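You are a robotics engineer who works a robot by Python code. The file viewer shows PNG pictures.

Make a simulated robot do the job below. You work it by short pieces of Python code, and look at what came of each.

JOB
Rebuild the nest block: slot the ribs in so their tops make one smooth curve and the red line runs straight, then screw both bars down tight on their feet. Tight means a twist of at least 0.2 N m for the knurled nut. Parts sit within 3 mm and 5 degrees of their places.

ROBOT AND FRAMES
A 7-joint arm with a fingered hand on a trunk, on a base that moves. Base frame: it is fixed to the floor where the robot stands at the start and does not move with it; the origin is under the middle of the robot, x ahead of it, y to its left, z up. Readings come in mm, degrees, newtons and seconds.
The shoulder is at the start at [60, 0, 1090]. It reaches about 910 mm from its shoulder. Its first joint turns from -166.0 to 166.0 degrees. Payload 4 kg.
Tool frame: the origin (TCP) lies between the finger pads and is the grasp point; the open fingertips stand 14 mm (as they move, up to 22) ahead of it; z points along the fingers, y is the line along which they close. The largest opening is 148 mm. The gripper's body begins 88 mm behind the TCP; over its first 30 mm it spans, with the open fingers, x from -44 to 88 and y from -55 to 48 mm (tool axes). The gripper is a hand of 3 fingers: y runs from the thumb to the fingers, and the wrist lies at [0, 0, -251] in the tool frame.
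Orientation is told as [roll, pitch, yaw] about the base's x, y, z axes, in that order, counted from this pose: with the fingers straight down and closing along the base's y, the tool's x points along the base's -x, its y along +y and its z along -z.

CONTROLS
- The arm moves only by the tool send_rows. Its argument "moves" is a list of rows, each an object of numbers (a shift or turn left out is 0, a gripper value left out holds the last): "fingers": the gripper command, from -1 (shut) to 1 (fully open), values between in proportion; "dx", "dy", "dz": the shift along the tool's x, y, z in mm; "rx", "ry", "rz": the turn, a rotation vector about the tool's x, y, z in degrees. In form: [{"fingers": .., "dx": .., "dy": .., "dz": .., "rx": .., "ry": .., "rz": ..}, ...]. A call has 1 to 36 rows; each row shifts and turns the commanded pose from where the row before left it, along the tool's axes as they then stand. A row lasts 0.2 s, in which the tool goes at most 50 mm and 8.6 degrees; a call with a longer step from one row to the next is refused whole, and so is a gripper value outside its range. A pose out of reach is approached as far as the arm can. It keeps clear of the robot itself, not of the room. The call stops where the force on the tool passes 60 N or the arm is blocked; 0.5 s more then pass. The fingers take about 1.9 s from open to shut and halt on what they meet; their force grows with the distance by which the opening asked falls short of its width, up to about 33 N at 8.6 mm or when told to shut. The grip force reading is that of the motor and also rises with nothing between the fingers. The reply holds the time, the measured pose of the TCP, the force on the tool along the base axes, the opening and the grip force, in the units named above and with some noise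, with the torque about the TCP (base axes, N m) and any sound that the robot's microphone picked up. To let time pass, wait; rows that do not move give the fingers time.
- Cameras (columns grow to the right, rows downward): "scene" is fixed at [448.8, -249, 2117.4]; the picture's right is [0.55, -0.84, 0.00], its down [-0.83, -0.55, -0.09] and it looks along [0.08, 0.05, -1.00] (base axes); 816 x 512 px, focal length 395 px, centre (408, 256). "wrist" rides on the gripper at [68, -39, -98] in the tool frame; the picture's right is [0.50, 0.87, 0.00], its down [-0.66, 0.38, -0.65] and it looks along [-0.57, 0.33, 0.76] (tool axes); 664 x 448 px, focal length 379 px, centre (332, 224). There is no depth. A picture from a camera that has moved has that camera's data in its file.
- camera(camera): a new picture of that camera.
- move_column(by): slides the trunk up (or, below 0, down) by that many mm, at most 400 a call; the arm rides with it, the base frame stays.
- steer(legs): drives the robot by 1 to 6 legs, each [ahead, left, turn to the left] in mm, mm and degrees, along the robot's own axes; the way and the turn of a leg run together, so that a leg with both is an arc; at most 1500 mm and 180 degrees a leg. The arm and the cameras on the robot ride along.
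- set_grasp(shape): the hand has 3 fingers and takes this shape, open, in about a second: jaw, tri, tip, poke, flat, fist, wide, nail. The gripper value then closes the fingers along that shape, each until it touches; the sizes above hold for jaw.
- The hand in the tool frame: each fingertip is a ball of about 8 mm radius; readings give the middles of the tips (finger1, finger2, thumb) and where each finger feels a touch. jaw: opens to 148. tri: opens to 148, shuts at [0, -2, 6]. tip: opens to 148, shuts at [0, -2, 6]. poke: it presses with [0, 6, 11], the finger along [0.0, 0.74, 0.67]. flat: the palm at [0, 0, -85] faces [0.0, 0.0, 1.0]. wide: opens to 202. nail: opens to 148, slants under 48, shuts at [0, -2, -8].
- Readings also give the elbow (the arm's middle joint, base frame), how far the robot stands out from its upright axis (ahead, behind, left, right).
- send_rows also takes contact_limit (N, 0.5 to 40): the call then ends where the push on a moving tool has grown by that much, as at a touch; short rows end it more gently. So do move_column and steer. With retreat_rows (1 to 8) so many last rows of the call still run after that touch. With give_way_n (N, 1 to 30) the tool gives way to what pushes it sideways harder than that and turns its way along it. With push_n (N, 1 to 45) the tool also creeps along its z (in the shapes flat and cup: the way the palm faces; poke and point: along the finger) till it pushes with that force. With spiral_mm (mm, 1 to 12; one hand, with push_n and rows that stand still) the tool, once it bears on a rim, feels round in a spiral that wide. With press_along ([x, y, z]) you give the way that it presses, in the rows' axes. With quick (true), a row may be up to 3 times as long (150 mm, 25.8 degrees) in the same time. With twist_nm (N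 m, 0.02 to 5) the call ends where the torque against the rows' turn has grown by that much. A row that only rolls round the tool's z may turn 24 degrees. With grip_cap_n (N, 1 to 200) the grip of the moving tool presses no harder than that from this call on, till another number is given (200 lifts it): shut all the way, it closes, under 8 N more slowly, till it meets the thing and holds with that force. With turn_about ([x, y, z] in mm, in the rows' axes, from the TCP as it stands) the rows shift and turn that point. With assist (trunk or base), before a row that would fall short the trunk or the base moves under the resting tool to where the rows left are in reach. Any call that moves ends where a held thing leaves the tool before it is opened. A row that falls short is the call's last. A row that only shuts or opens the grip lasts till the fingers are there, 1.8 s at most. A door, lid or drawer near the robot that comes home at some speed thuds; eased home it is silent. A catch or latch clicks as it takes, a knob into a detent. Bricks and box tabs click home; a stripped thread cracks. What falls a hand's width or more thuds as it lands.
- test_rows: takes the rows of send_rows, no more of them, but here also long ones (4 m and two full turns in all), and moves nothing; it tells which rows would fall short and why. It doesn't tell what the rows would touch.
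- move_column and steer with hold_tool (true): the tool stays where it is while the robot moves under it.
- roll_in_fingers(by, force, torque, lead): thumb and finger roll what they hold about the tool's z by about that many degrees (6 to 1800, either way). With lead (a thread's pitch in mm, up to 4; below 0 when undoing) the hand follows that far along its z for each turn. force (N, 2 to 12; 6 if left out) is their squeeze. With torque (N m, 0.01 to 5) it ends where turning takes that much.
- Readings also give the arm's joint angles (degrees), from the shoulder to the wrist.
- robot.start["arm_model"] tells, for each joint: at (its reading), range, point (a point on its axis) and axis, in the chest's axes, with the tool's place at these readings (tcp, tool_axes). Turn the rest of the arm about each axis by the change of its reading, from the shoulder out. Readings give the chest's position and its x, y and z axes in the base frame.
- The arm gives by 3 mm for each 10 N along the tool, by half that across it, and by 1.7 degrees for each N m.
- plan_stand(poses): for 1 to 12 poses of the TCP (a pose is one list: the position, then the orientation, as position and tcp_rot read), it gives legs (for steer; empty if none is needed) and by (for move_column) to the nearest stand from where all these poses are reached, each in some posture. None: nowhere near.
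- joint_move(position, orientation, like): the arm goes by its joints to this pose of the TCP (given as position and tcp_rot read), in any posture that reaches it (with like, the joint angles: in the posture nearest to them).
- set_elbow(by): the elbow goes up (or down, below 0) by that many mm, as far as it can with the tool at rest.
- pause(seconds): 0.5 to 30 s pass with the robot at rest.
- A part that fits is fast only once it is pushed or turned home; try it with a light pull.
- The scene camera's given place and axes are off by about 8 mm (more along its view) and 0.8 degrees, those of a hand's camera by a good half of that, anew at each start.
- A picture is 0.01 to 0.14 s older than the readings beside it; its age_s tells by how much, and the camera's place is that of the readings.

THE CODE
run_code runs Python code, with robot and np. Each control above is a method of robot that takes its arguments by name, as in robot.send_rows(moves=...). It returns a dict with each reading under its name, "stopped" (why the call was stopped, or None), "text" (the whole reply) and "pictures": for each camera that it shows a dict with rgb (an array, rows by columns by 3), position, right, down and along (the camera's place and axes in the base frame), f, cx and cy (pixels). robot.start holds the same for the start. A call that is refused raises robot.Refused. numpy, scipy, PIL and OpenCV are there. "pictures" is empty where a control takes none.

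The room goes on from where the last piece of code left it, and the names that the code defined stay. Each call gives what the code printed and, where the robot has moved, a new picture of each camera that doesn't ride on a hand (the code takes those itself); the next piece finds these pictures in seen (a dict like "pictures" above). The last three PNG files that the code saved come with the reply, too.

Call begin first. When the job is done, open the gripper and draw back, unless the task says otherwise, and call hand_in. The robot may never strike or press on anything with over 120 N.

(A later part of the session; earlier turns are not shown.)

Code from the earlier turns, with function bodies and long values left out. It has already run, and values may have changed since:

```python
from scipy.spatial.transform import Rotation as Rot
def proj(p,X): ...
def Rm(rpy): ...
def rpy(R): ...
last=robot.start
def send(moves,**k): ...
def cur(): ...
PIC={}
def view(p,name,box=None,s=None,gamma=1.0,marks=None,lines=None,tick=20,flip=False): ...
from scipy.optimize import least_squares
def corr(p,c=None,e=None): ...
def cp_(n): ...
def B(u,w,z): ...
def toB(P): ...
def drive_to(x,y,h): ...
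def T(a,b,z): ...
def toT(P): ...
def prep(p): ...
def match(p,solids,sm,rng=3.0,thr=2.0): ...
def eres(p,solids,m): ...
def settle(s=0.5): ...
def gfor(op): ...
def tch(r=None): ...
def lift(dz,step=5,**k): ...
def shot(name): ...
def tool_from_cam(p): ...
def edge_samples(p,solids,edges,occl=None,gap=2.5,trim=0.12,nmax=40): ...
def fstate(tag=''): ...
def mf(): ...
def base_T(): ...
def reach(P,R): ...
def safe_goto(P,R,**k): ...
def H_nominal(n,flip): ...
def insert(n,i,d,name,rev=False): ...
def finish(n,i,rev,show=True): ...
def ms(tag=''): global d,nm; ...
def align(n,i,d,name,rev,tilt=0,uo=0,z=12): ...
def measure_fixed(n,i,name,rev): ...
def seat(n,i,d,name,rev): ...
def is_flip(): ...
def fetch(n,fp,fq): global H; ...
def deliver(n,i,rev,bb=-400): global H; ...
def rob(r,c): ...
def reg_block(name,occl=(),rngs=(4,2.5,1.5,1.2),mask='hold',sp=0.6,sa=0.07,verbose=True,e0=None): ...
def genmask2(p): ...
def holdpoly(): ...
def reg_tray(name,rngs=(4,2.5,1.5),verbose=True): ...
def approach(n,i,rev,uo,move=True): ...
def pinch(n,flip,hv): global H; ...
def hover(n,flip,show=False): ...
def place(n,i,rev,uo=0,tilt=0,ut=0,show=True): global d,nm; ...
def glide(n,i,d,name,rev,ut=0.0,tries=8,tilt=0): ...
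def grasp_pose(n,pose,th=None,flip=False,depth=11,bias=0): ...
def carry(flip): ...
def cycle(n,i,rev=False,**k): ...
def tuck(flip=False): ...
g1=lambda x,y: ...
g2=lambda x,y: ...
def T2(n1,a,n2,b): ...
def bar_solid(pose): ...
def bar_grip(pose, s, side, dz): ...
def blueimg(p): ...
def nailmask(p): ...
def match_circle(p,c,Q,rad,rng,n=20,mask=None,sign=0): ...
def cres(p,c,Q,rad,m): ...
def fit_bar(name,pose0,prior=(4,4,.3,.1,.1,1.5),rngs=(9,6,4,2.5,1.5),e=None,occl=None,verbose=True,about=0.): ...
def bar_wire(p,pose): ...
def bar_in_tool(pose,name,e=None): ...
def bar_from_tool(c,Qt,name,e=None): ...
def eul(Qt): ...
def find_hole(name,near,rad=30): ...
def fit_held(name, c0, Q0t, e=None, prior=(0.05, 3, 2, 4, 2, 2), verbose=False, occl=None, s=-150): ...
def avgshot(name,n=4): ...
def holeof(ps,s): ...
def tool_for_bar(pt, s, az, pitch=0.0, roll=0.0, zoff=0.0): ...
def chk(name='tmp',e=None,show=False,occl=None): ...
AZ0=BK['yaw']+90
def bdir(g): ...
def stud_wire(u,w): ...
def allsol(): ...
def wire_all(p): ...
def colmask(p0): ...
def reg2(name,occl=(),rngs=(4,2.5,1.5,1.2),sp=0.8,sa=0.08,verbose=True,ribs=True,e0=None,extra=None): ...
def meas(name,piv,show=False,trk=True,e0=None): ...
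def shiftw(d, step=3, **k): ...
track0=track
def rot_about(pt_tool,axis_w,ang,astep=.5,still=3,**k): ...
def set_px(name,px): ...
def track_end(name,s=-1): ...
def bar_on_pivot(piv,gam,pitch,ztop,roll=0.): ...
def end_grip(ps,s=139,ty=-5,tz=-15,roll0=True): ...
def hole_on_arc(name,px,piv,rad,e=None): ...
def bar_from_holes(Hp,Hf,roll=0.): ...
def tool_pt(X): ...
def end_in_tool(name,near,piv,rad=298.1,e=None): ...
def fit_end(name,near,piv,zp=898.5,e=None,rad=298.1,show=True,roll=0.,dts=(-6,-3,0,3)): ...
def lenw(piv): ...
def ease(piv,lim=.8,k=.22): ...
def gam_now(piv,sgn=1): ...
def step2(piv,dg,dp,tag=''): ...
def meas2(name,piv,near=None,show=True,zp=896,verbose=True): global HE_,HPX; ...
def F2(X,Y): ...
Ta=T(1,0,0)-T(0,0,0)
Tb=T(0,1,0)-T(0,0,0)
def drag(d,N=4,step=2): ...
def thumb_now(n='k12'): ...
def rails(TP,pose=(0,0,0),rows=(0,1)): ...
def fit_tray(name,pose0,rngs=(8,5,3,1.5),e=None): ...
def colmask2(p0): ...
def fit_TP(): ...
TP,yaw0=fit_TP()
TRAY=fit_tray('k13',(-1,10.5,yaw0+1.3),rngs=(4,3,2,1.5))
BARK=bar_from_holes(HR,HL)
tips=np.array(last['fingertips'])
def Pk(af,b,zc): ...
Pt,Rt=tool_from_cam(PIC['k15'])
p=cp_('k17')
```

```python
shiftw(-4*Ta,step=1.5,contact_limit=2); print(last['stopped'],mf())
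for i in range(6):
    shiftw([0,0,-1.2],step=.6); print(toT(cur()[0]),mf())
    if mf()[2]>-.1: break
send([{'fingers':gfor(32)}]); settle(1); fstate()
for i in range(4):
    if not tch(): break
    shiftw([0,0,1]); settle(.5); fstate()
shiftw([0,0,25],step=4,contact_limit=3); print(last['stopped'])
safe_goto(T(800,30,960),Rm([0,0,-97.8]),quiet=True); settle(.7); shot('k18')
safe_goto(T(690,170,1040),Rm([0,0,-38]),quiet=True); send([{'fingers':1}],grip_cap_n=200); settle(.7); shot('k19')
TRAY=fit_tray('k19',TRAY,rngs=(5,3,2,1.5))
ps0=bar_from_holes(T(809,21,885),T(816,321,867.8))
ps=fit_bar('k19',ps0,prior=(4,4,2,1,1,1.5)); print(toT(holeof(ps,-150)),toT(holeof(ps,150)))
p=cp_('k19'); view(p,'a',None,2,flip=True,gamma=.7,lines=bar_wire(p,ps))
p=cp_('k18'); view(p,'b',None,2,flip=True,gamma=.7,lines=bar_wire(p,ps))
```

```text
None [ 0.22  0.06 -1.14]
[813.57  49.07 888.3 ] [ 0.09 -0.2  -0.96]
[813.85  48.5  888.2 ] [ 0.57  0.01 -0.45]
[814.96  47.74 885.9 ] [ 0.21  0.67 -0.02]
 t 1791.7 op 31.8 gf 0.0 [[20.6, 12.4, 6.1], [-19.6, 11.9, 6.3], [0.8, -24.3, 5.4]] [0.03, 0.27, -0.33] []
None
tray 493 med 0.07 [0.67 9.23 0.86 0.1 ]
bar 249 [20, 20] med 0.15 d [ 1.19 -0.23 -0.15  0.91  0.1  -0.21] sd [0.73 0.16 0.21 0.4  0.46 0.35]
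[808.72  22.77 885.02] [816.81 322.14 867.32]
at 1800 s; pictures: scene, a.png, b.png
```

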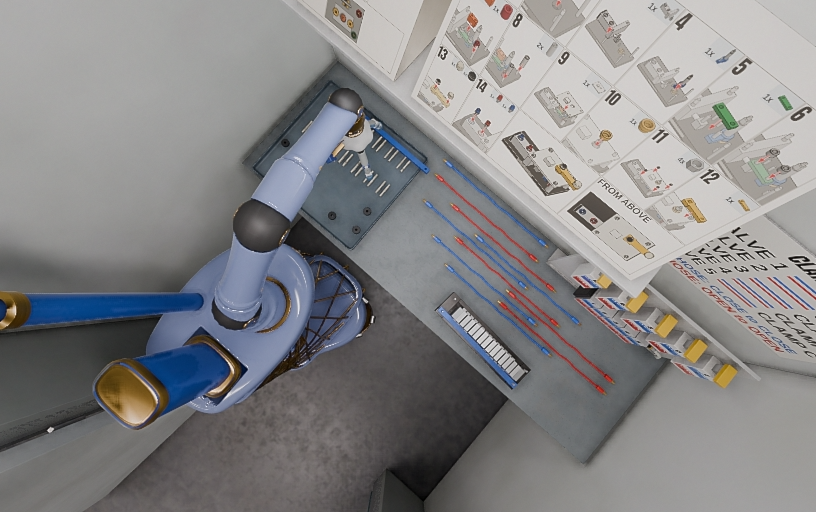

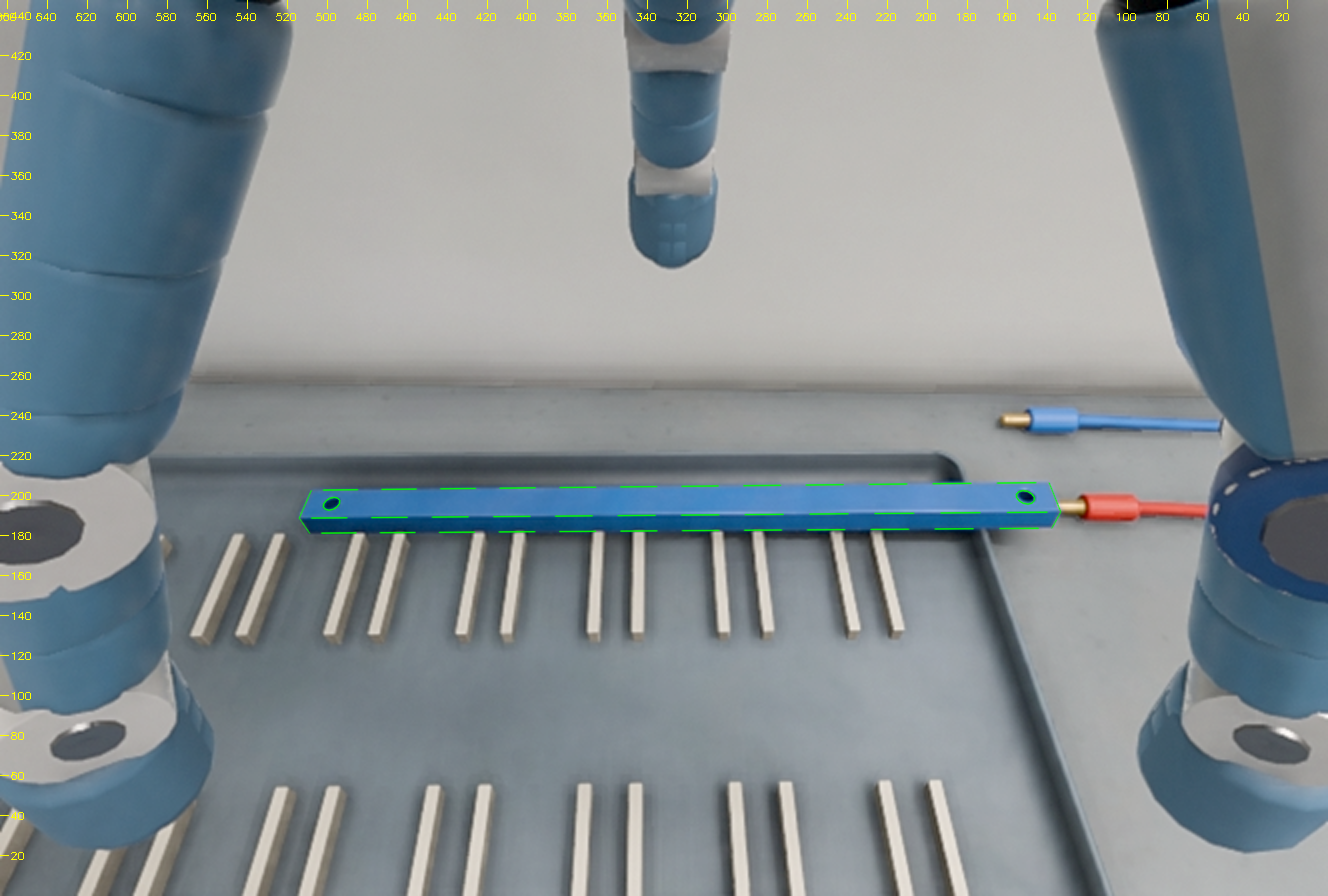

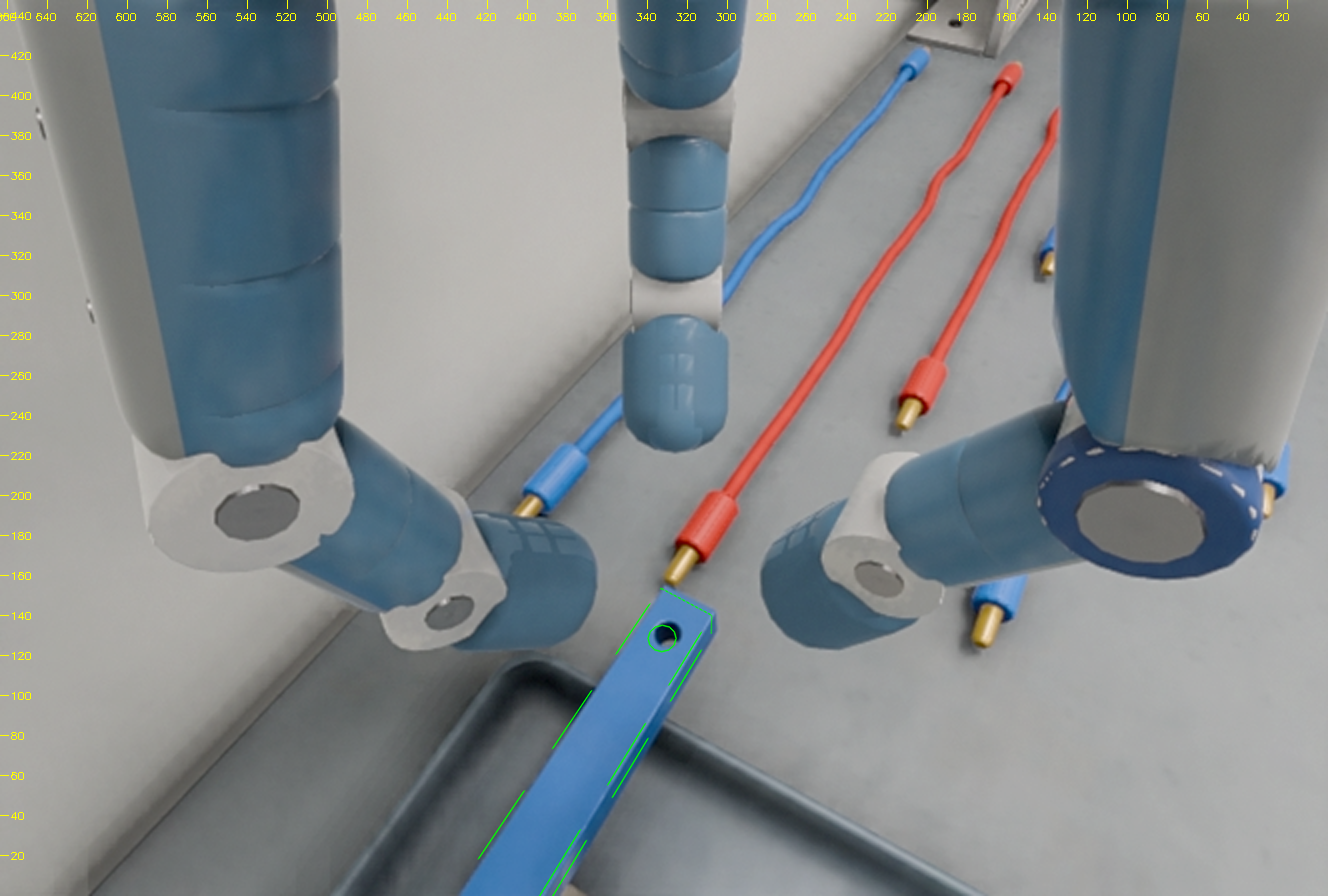

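```python
BARK=fit_bar('k19',ps,prior=(4,4,.7,.3,.2,1.5),rngs=(2.5,1.5)); TR19=TRAY.copy(); print(toT(BARK[:3]),Rot.from_rotvec(BARK[3:],degrees=True).as_euler('ZYX',degrees=True))
send([{'fingers':gfor(32)}]); settle(.5); tips=np.array(last['fingertips'])
an=Rot.from_rotvec(BARK[3:],degrees=True).as_euler('ZYX',degrees=True); an[2]=0; BARK[3:]=Rot.from_euler('ZYX',an,degrees=True).as_rotvec(degrees=True)
Qm=Rot.from_rotvec(BARK[3:],degrees=True).as_matrix(); Rgrip=Qm@np.diag([1,-1,-1.])
Pg=BARK[:3]-Rgrip@np.array([0,-4.3,-0.8]); print(toT(Pg),rpy(Rgrip),reach(Pg,Rgrip),[toT(Pg+Rgrip@f) for f in tips])
safe_goto(Pg+[0,0,60]-10*Ta,Rgrip,quiet=True); safe_goto(Pg+[0,0,22],Rgrip,step=8,quiet=True); settle(.7); shot('k20')
def fit_tray(name,pose0,rngs=(8,5,3,1.5),e=None,prior=(2,2,.15),occl=None):
    p0=PIC[name]; prep(p0); p=corr(p0,None,e); p['mask']=colmask2(p0); x=np.r_[pose0,0.]; x0=x.copy()
    E=[(s,a,b) for s in range(28) for a,b in [(1,5),(3,7),(1,3),(5,7)]]
    f=lambda x:rails(TP,x[:3])+[0,0,x[3]]
    for rng in rngs:
        S=f(x); m=match(p,S,edge_samples(p,S,E,occl,gap=3,trim=.15),rng,thr=3)
        s=least_squares(lambda x:np.r_[rob(eres(p,f(x),m),max(.5,rng/3)),(x-x0)/np.r_[prior,.7]],x); x=s.x
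    print('tray',len(m[0]),'med %.2f'%np.median(abs(s.fun)),x); return x[:3]
tr=fit_tray('k20',TR19,rngs=(5,3,2,1.5),occl=bar_solid(BARK))
bk=BARK.copy(); bk[:3]+=(tr[1]-TR19[1]+np.radians(tr[2]-TR19[2])*160)*Tb
c,Qt=bar_in_tool(bk,'k20'); print(c,eul(Qt))
ps,c,Qt,h=fit_held('k20',c,Qt,verbose=True,prior=(.05,3,1,1,.5,1)); print(c,eul(Qt))
p=cp_('k20'); view(p,'a',None,2,flip=True,gamma=.7,lines=bar_wire(p,ps))
```

```text
bar 249 [20, 20] med 0.15 d [ 0.02  0.02  0.03  0.06  0.01 -0.01] sd [0.31 0.14 0.18 0.25 0.19 0.14]
[812.75 172.48 876.2 ] [80.64  3.4   0.95]
[817.04 172.32 875.4 ] [  0.    -3.4  -99.36] 641.83306690067 [array([829.57, 191.59, 868.12]), array([827.95, 150.41, 870.97]), array([793.63, 172.13, 869.94])]
tray 204 med 0.29 [0.37 8.44 0.8  0.35]
[-0.14 -3.58 21.75] [-0.25  0.02 -0.2 ]
bar 243 [20, 0] med 0.12 d [ 0.    1.43  1.52  3.74 -0.63  0.62] sd [0.05 0.05 0.22 0.22 0.09 0.03]
[-0.12 -5.02 20.24] [ 3.48  0.3  -0.49]
at 1808 s; pictures: scene, a.png
```

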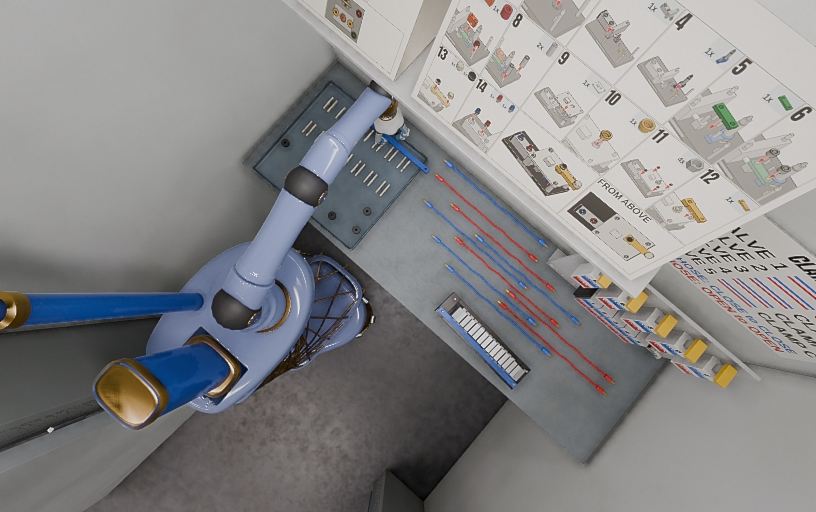

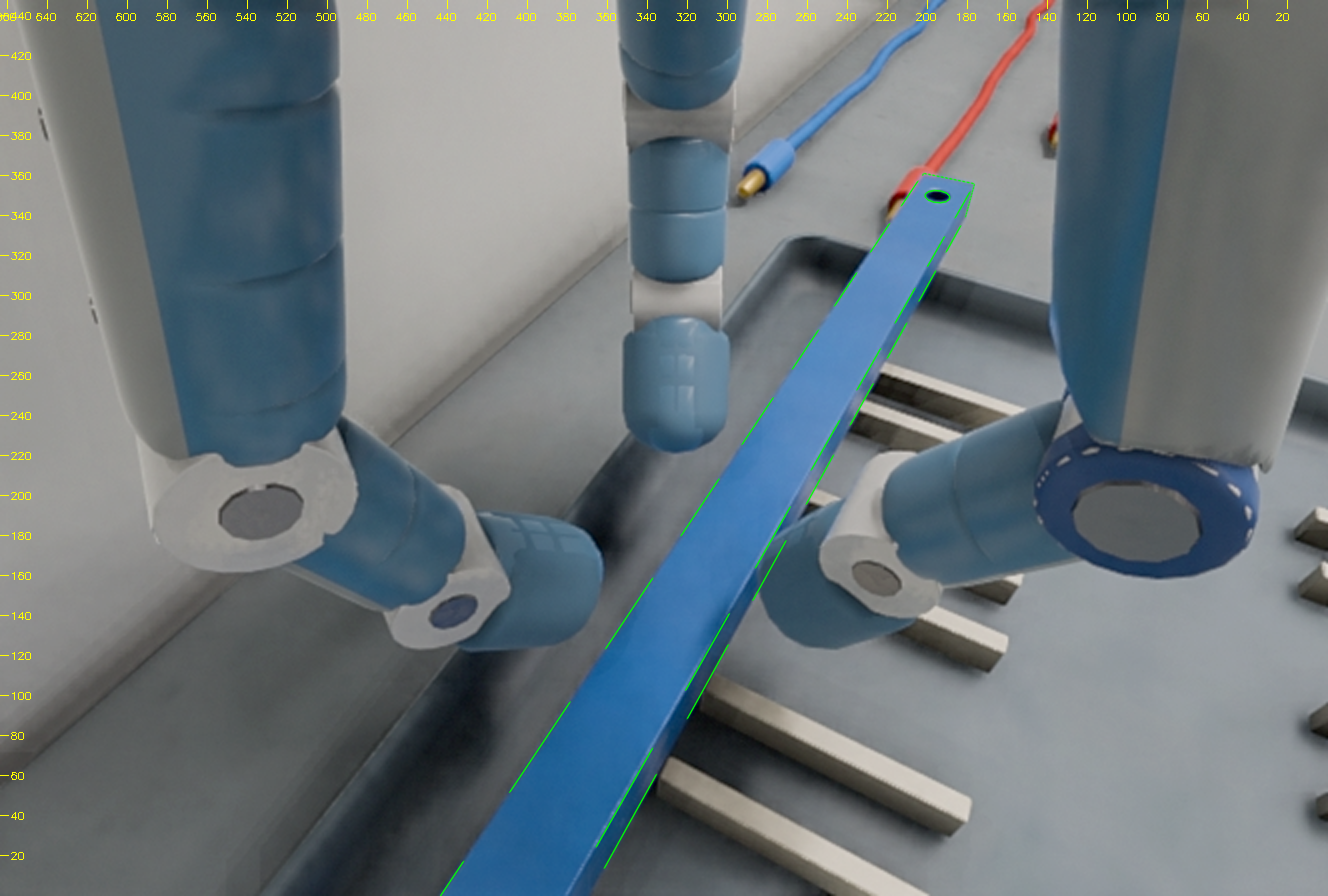

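```python
_,Ra=cur(); shiftw(Ra@[0,0,22.0],step=1.5,contact_limit=3); print(last['stopped']); settle(.5); fstate(); shot('k21')
tr=fit_tray('k21',TR19,rngs=(5,3,2,1.5),occl=bar_solid(BARK))
bk=BARK.copy(); bk[:3]+=(tr[1]-TR19[1]+np.radians(tr[2]-TR19[2])*160)*Tb
c,Qt=bar_in_tool(bk,'k21'); print(c,eul(Qt))
ps,c,Qt,h=fit_held('k21',c,Qt,verbose=True,prior=(.05,3,1,1,.5,1)); print(c,eul(Qt))
assert -3.5<c[2]<1 and abs(c[0])<3
send([{'fingers':gfor(25)},{},{}],grip_cap_n=7); send([{'fingers':-1}]); send([{}]*5); settle(1); fstate(); shot('k22')
c[1]=-5.5
ps,c,Qt,h=fit_held('k22',c,Qt); print(c,eul(Qt),h)
lift(6,step=2)
for i in range(5):
    settle(3); fstate(); shot('k23')
    ps,c,Qt,h=fit_held('k23',c,Qt); print(c,eul(Qt),h[0])
p=cp_('k23'); view(p,'a',None,2,flip=True,gamma=.7,lines=bar_wire(p,ps))
```

```text
None
 t 1812.4 op 30.6 gf 0.0 [[20.0, 12.0, 6.1], [-21.3, 11.5, 5.7], [-0.5, -23.4, 5.5]] [0.38, 0.54, 0.09] []
tray 292 med 0.27 [-0.86 10.06  0.88 -0.91]
[-0.05 -0.39 -2.59] [-0.24 -0.12 -0.13]
bar 87 [20, 0] med 0.20 d [-0.    1.68 -2.03  1.18  0.73  0.64] sd [0.05 0.15 0.44 0.76 0.16 0.06]
[-0.03 -2.06 -0.55] [ 0.94 -0.65 -0.07]
 t 1816.9 op 23.2 gf 7.3 [[13.3, 8.7, 4.2], [-13.8, 8.0, 4.9], [-0.6, -19.2, 6.8]] [1.42, -0.21, 0.44] ['touch: [[13.7, 3.3, 3.6], [-13.4, 2.2, 5.0], [0.4, -13.0, 5.2]]']
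[-0.02 -4.96 -3.81] [1.32 0.76 1.42] (array([174.51, 385.03]), np.float32(42.74706))
 t 1821.0 op 23.4 gf 7.2 [[14.7, 8.2, 3.8], [-13.8, 8.0, 4.9], [-0.6, -19.2, 6.8]] [0.19, 0.09, -1.62] ['touch: [[13.9, 1.8, 3.6], [-14.4, 2.5, 5.8], [-0.5, -13.5, 5.4]]']
[-0.01 -5.47 -3.56] [0.31 0.53 0.67] [176.97 386.24]
 t 1824.0 op 23.4 gf 7.0 [[14.7, 8.2, 3.8], [-13.8, 8.0, 4.9], [-0.6, -19.2, 6.8]] [0.04, -0.06, -1.74] ['touch: [[14.2, 2.2, 3.7], [-14.3, 2.0, 5.2], [-0.1, -13.7, 6.3]]']
[-0.01 -5.48 -3.58] [0.31 0.53 0.66] [176.97 386.24]
 t 1827.0 op 23.4 gf 7.4 [[14.7, 8.2, 3.8], [-13.8, 8.0, 4.9], [-0.6, -19.2, 6.8]] [0.11, -0.05, -1.59] ['touch: [[14.0, 2.8, 4.2], [-14.3, 2.1, 4.6], [0.1, -13.9, 5.9]]']
[-0.01 -5.48 -3.56] [0.3  0.54 0.66] [177.   386.24]
 t 1830.0 op 23.4 gf 7.2 [[14.7, 8.2, 3.8], [-13.8, 8.0, 4.9], [-0.6, -19.2, 6.8]] [0.0, -0.14, -1.51] ['touch: [[13.3, 2.1, 4.0], [-14.1, 1.4, 5.6], [-0.2, -14.0, 5.5]]']
[-0.01 -5.48 -3.57] [0.3  0.54 0.66] [177.02 386.24]
 t 1833.0 op 23.4 gf 6.9 [[14.7, 8.2, 3.8], [-13.8, 8.0, 4.9], [-0.6, -19.2, 6.8]] [0.14, 0.11, -1.65] ['touch: [[14.1, 2.2, 4.2], [-13.5, 2.2, 5.5], [0.4, -14.0, 6.5]]']
[-0.01 -5.48 -3.57] [0.28 0.53 0.66] [177.04 386.23]
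at 1833 s; pictures: scene, a.png
```

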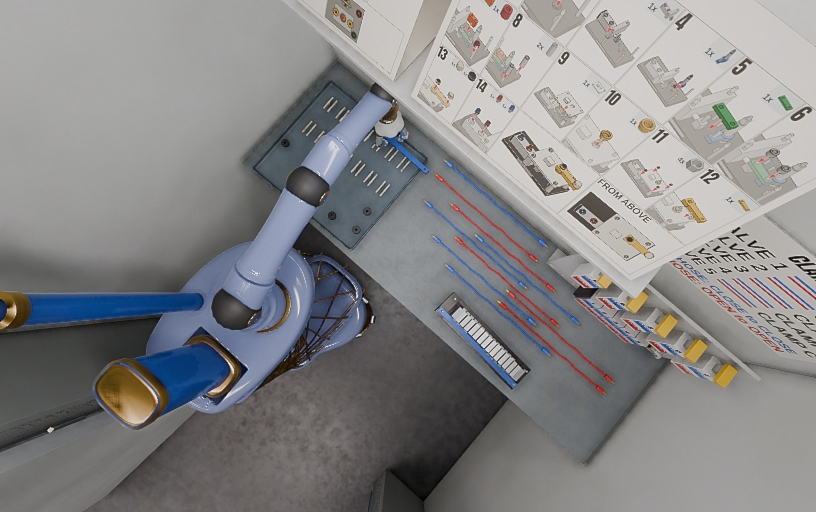

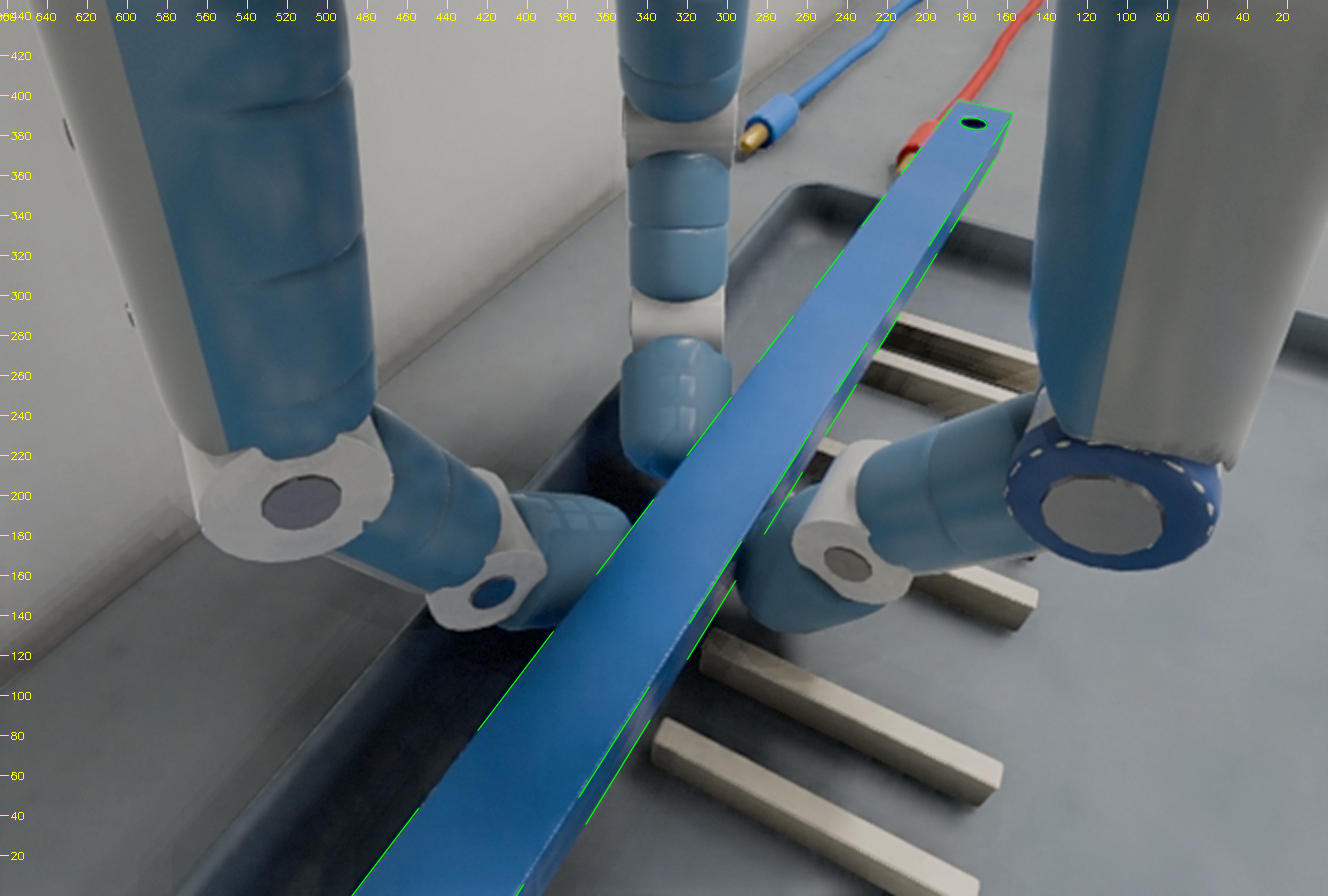

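```python
HB=dict(c=c.copy(),Qt=Qt.copy(),roll=0.3); track=track0
lift(40,step=6)
P,R=tool_for_bar(T(640,150,960),0,82.2); safe_goto(P,R,step=12,astep=1.5,quiet=True)
P,R=tool_for_bar(T(640,150,1020),0,82.2); safe_goto(P,R,step=12,quiet=True); settle(.5); chk()
drive_to(*T(70,-380,0)[:2],-7.8); settle(.5); print(base_T(),toT(cur()[0])); chk()
PIV=(-150,27); GAM=-25
ex,ey=bdir(GAM)
P,R=tool_for_bar(B(*PIV,1010)-22*ey,-150,AZ0+GAM); print(toB(P),rpy(R),reach(P,R))
safe_goto(P,R,step=12,astep=2,quiet=True); settle(.5)
P,R=tool_for_bar(B(*PIV,940)-22*ey,-150,AZ0+GAM); safe_goto(P,R,step=8,quiet=True); settle(.7)
HB['c']=c.copy()
d,ps,e=meas('m0',PIV,show=True); print(last['joint angles'])
```

```text
1840.3 23.5 7.0 [-0.   -5.27 -2.39] [-0.63  0.33  0.43] [178.87 385.23]
base [16.6, -374.5, -8.2] None  tcp [545.6, -403.2, 1018.1]
[  67.34 -368.57    0.  ] [ 595.69 -324.76 1018.2 ]
1844.3 23.5 7.1 [-0.03 -6.   -5.1 ] [-1.4   1.42  0.22] [178.89 385.14]
[ -25.92  115.61 1004.76] [  -1.41   -1.41 -127.78] 532.5382156596783
m0 t1851 px [179.33 384.67]  along -0.88 side -21.77 over 21.78 | gam -25.0 pitch -0.6 roll 1.6 | e [ 0.11 -0.28  0.11] F [-0.08, 0.0, -1.67]
[12.3, 41.3, -1.1, 89.1, -0.5, 51.2, 16.4]
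at 1851 s; pictures: scene, a.png, b.png
```

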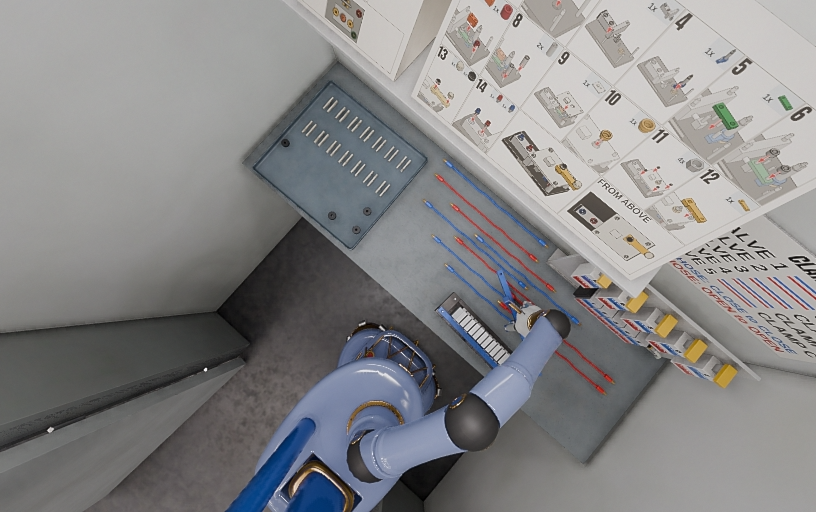

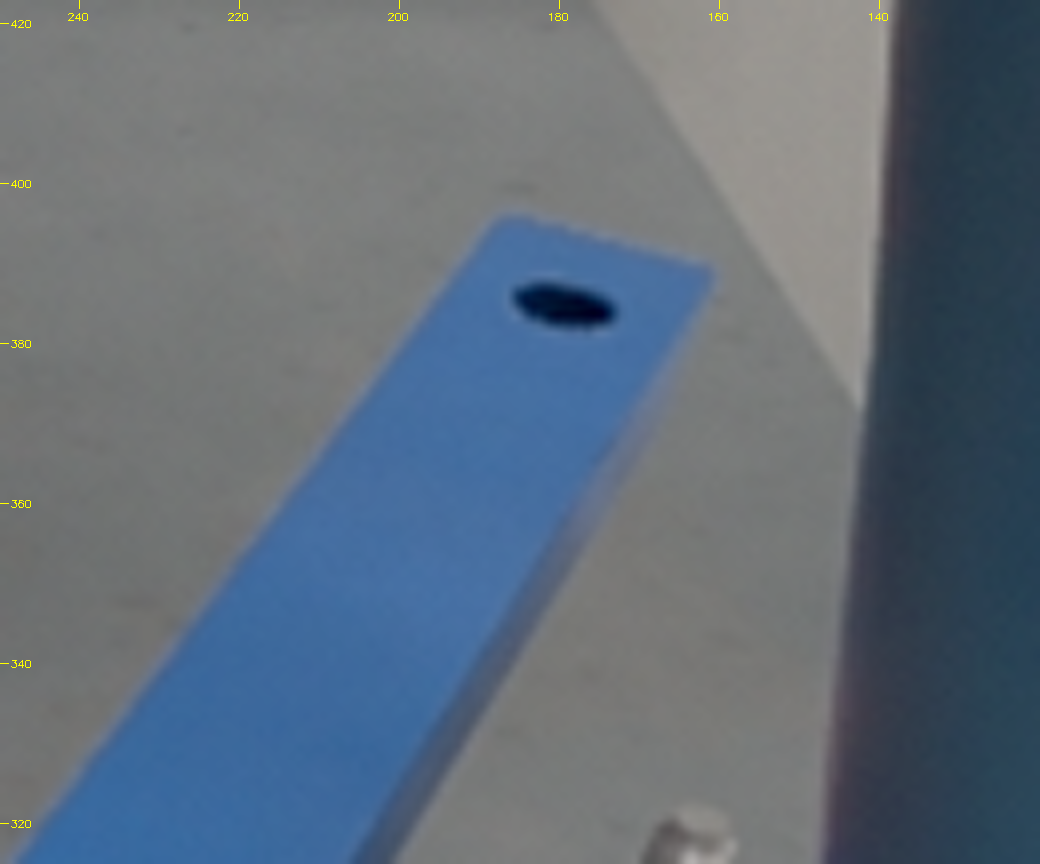

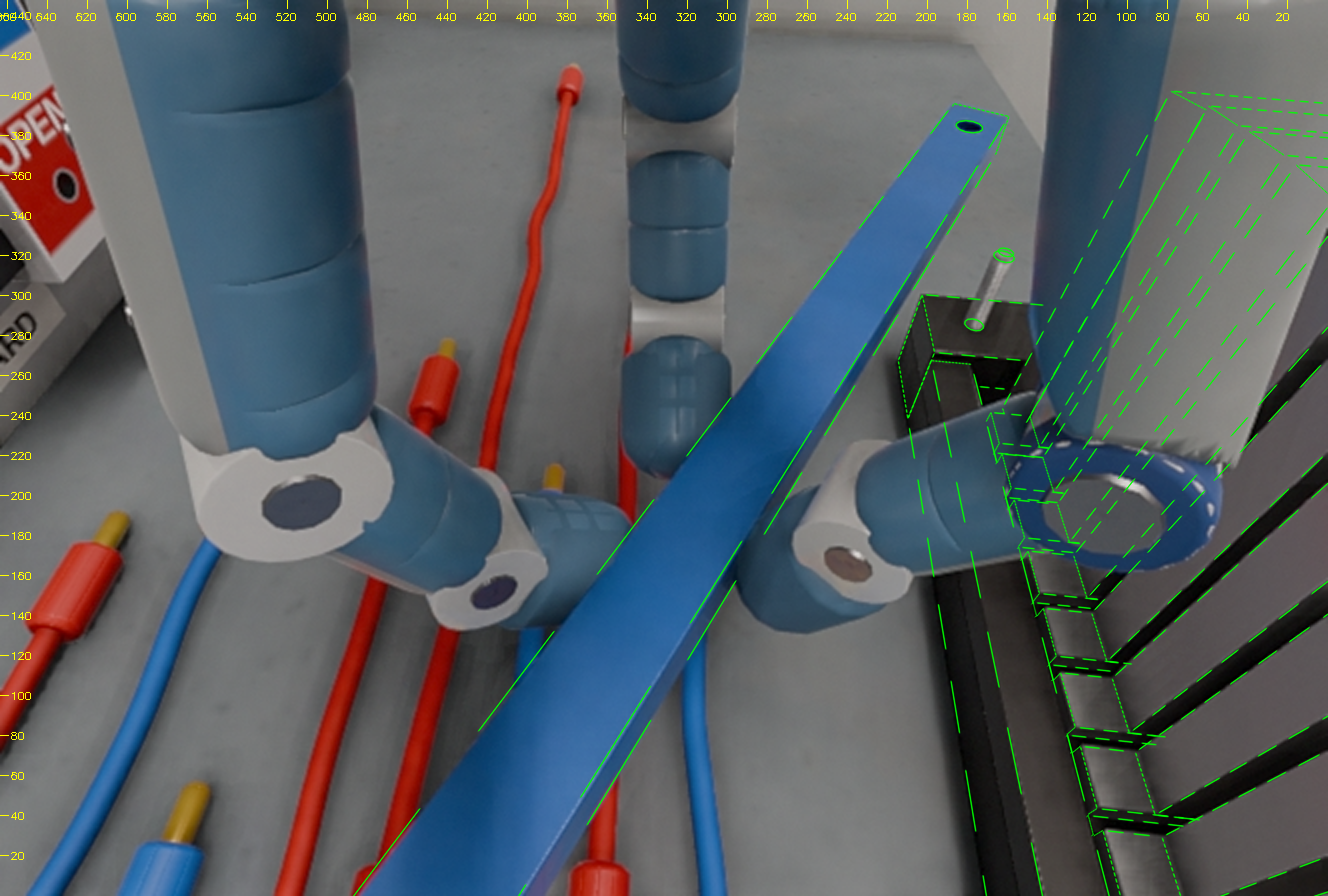

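```python
HB['roll']=0.0; HB['c']=np.array([0,-5.4,-3.2]); track('m0')
P,R=tool_for_bar(B(*PIV,927)-14*ey,-150,AZ0+GAM); safe_goto(P,R,step=5,astep=1,quiet=True); settle(.5)
d,ps,e=meas('m1',PIV)
p=corr(PIC['m1'],None,e); q=proj(p,B(*PIV,900)); view(p,'c',(q[0]-50,q[1]-45,q[0]+50,q[1]+45),9,flip=True,gamma=.8,lines=stud_wire(*PIV))
shiftw((np.array([0,0,4.5])-d)*[.9,.9,1]); d,ps,e=meas('m2',PIV)
shiftw((np.array([0,0,3])-d)*[.7,.7,1]); d,ps,e=meas('m3',PIV,show=True)
```

```text
m1 t1853 px [179.31 384.51]  along 0.58 side -12.61 over 6.15 | gam -25.1 pitch 0.0 roll 0.3 | e [ 0.42 -0.44  0.33] F [0.16, 0.16, -1.25]
m2 t1854 px [179.39 384.47]  along -1.21 side -2.32 over 4.45 | gam -25.0 pitch 0.0 roll 0.5 | e [ 0.02 -0.45  0.69] F [-0.29, -0.37, -1.49]
m3 t1855 px [179.37 384.46]  along -0.24 side -0.48 over 2.83 | gam -25.1 pitch -0.0 roll 0.5 | e [-0.5  -1.17  0.94] F [0.18, 0.2, -1.89]
at 1855 s; pictures: scene, c.png, a.png, b.png
```

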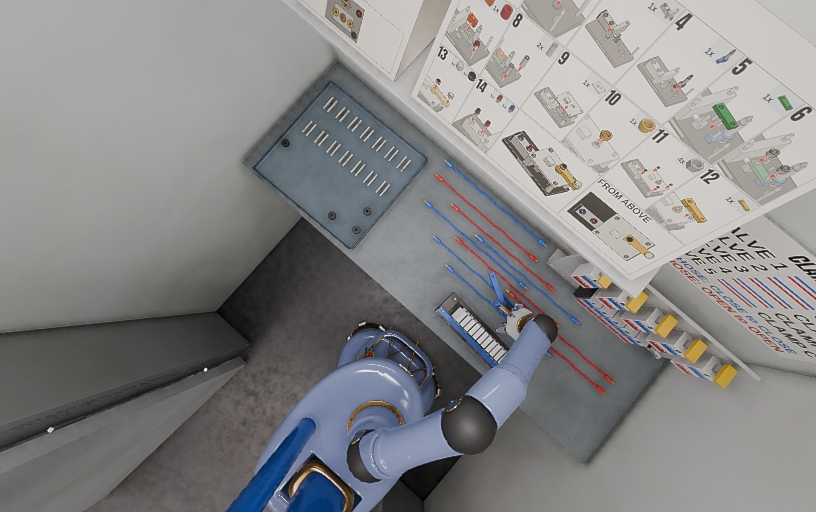

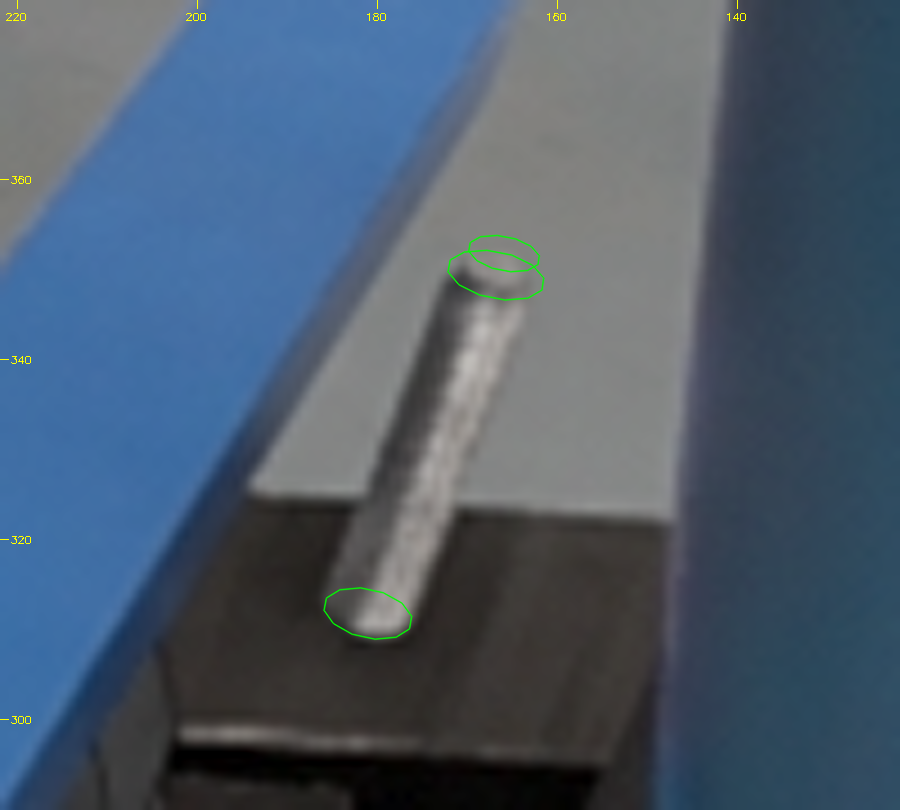

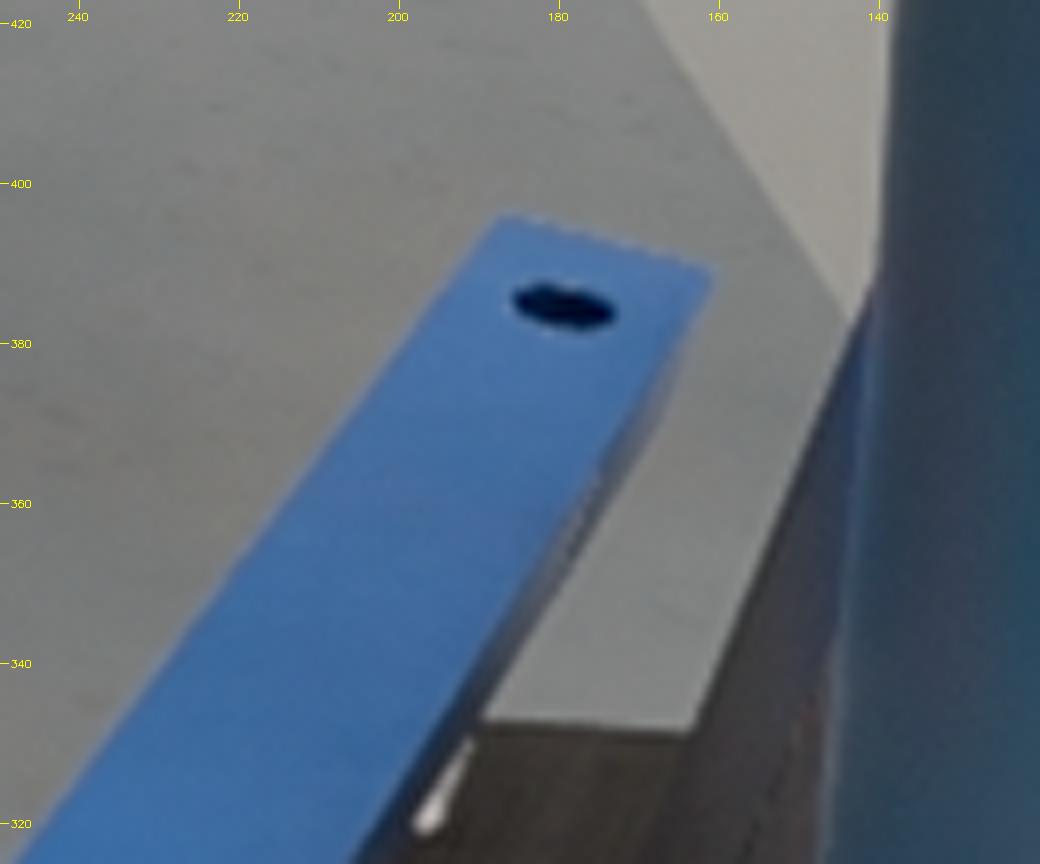

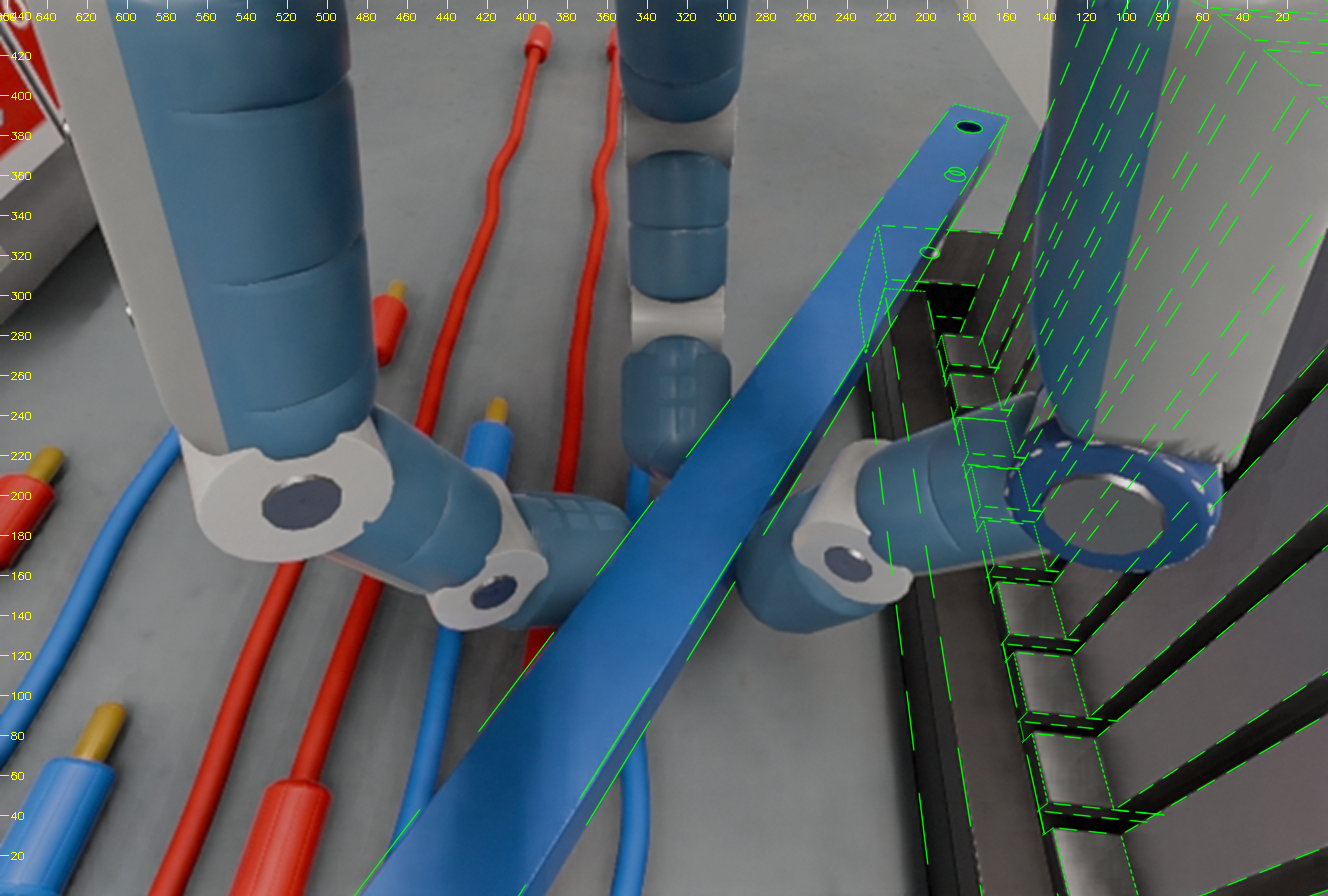

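```python
v0=384.5; tgt=np.zeros(3)
for i in range(7):
    fa=mf()@ex
    cor=(tgt-d)*[.55,.55,0]
    shiftw(cor+np.array([0,0,-1.8]),step=1.0); d,ps,e=meas('m4',PIV,show=True); print('    F along %.1f side %.1f'%(mf()@ex,mf()@ey))
    hh=find_hole('m4',(179,385))
    if hh[0][1]>v0+2 or abs(mf()@ex)>1.2: print('end held up'); break
    if d[2]<-6: break
```

```text
m4 t1856 px [179.03 385.82]  along -0.76 side -0.68 over 1.26 | gam -25.0 pitch -0.2 roll 0.5 | e [ 0.64 -0.71  0.59] F [0.01, 0.04, -1.83]
    F along 0.0 side 0.0
m4 t1858 px [178.07 387.9 ]  along -0.60 side 1.09 over 1.42 | gam -25.1 pitch -0.8 roll 0.3 | e [-0.36 -0.94  0.68] F [0.01, 0.1, -1.75]
    F along 0.1 side 0.1
end held up
at 1858 s; pictures: scene, a.png, b.png
```

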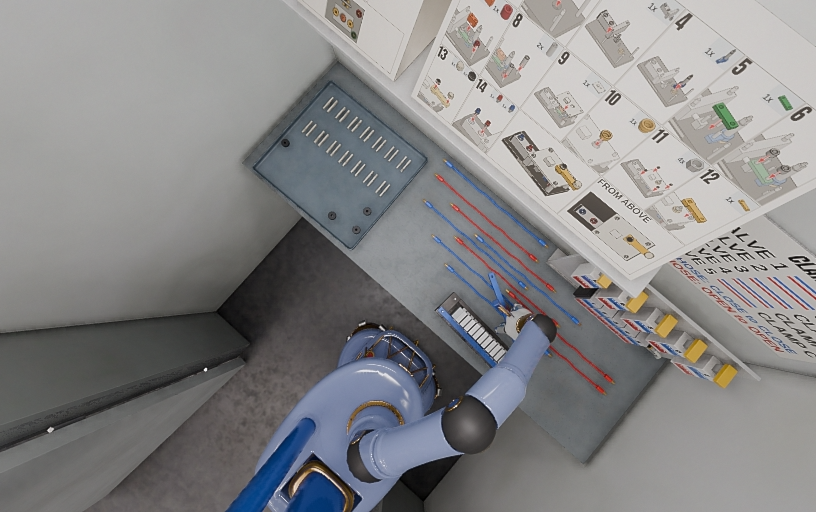

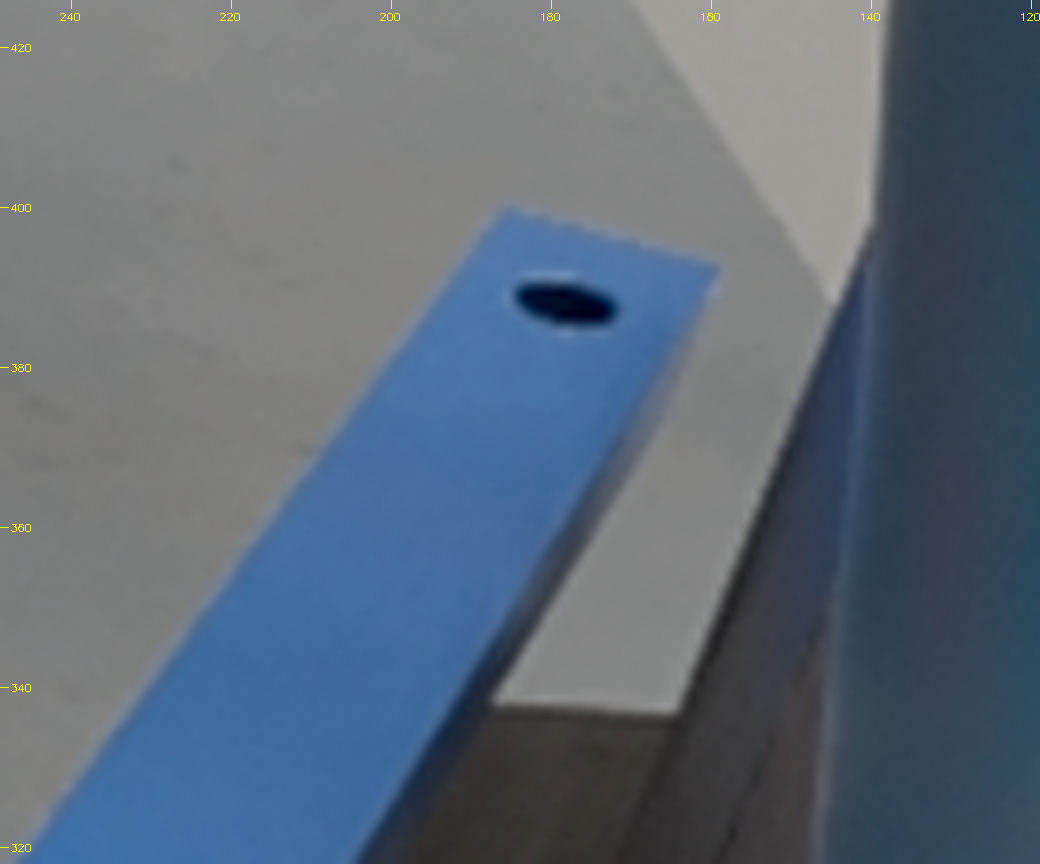

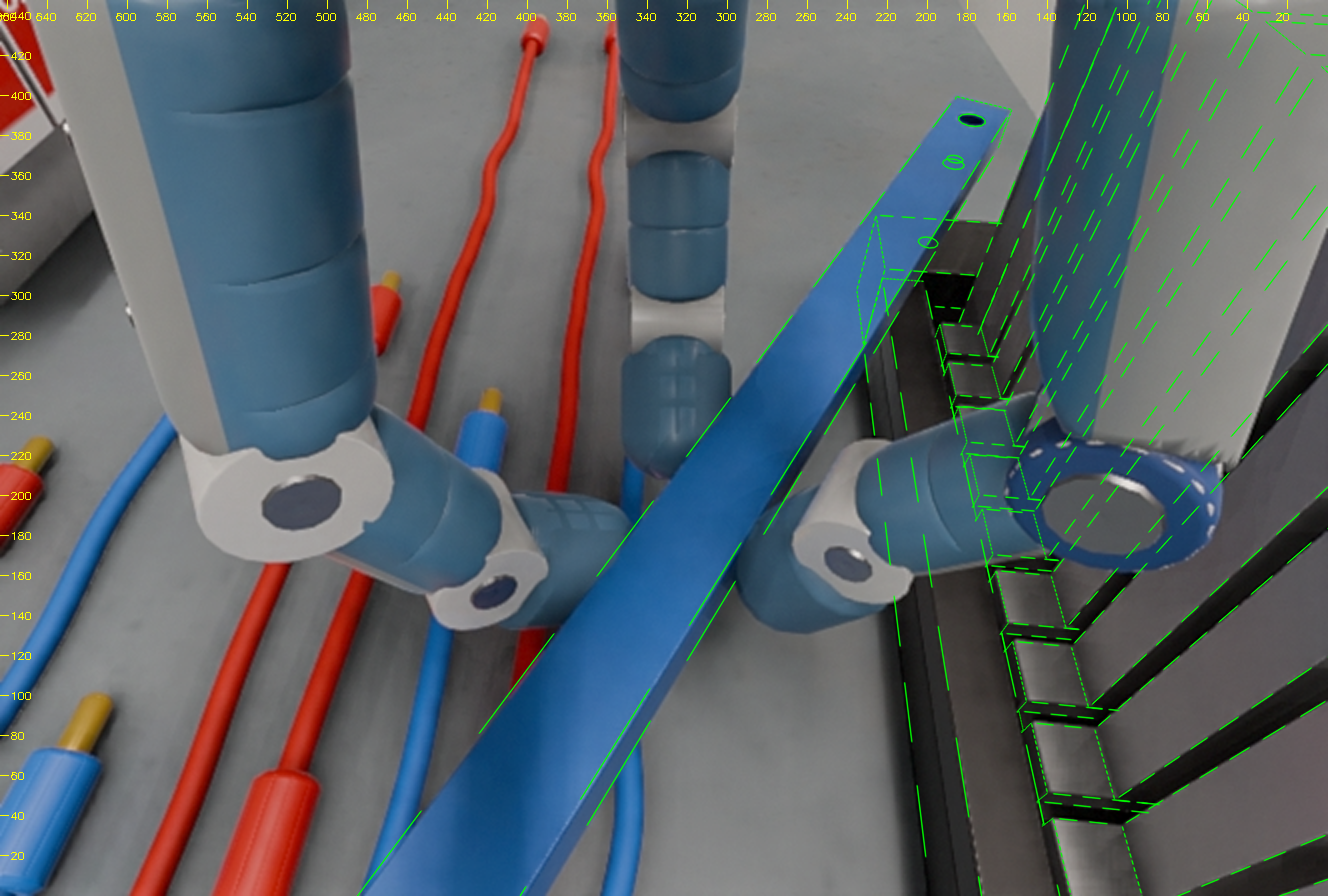

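```python
for ta in (0.6,1.4,2.2,3.0):
    shiftw(np.clip((ta-d@ex)*.9,-1.2,1.2)*ex+(0.2-d@ey)*.6*ey,step=.5); d,ps,e=meas('m5',PIV,show=True); print('    F along %.1f side %.1f'%(mf()@ex,mf()@ey))
    if d[2]<.4 or abs(mf()@ex)>1: break
```

```text
m5 t1859 px [178.59 384.8 ]  along 0.33 side -0.12 over -1.11 | gam -25.2 pitch 0.0 roll 0.4 | e [ 0.39 -0.87  0.03] F [0.26, 0.42, -1.25]
    F along 0.5 side 0.1
at 1859 s; pictures: scene, a.png, b.png
```

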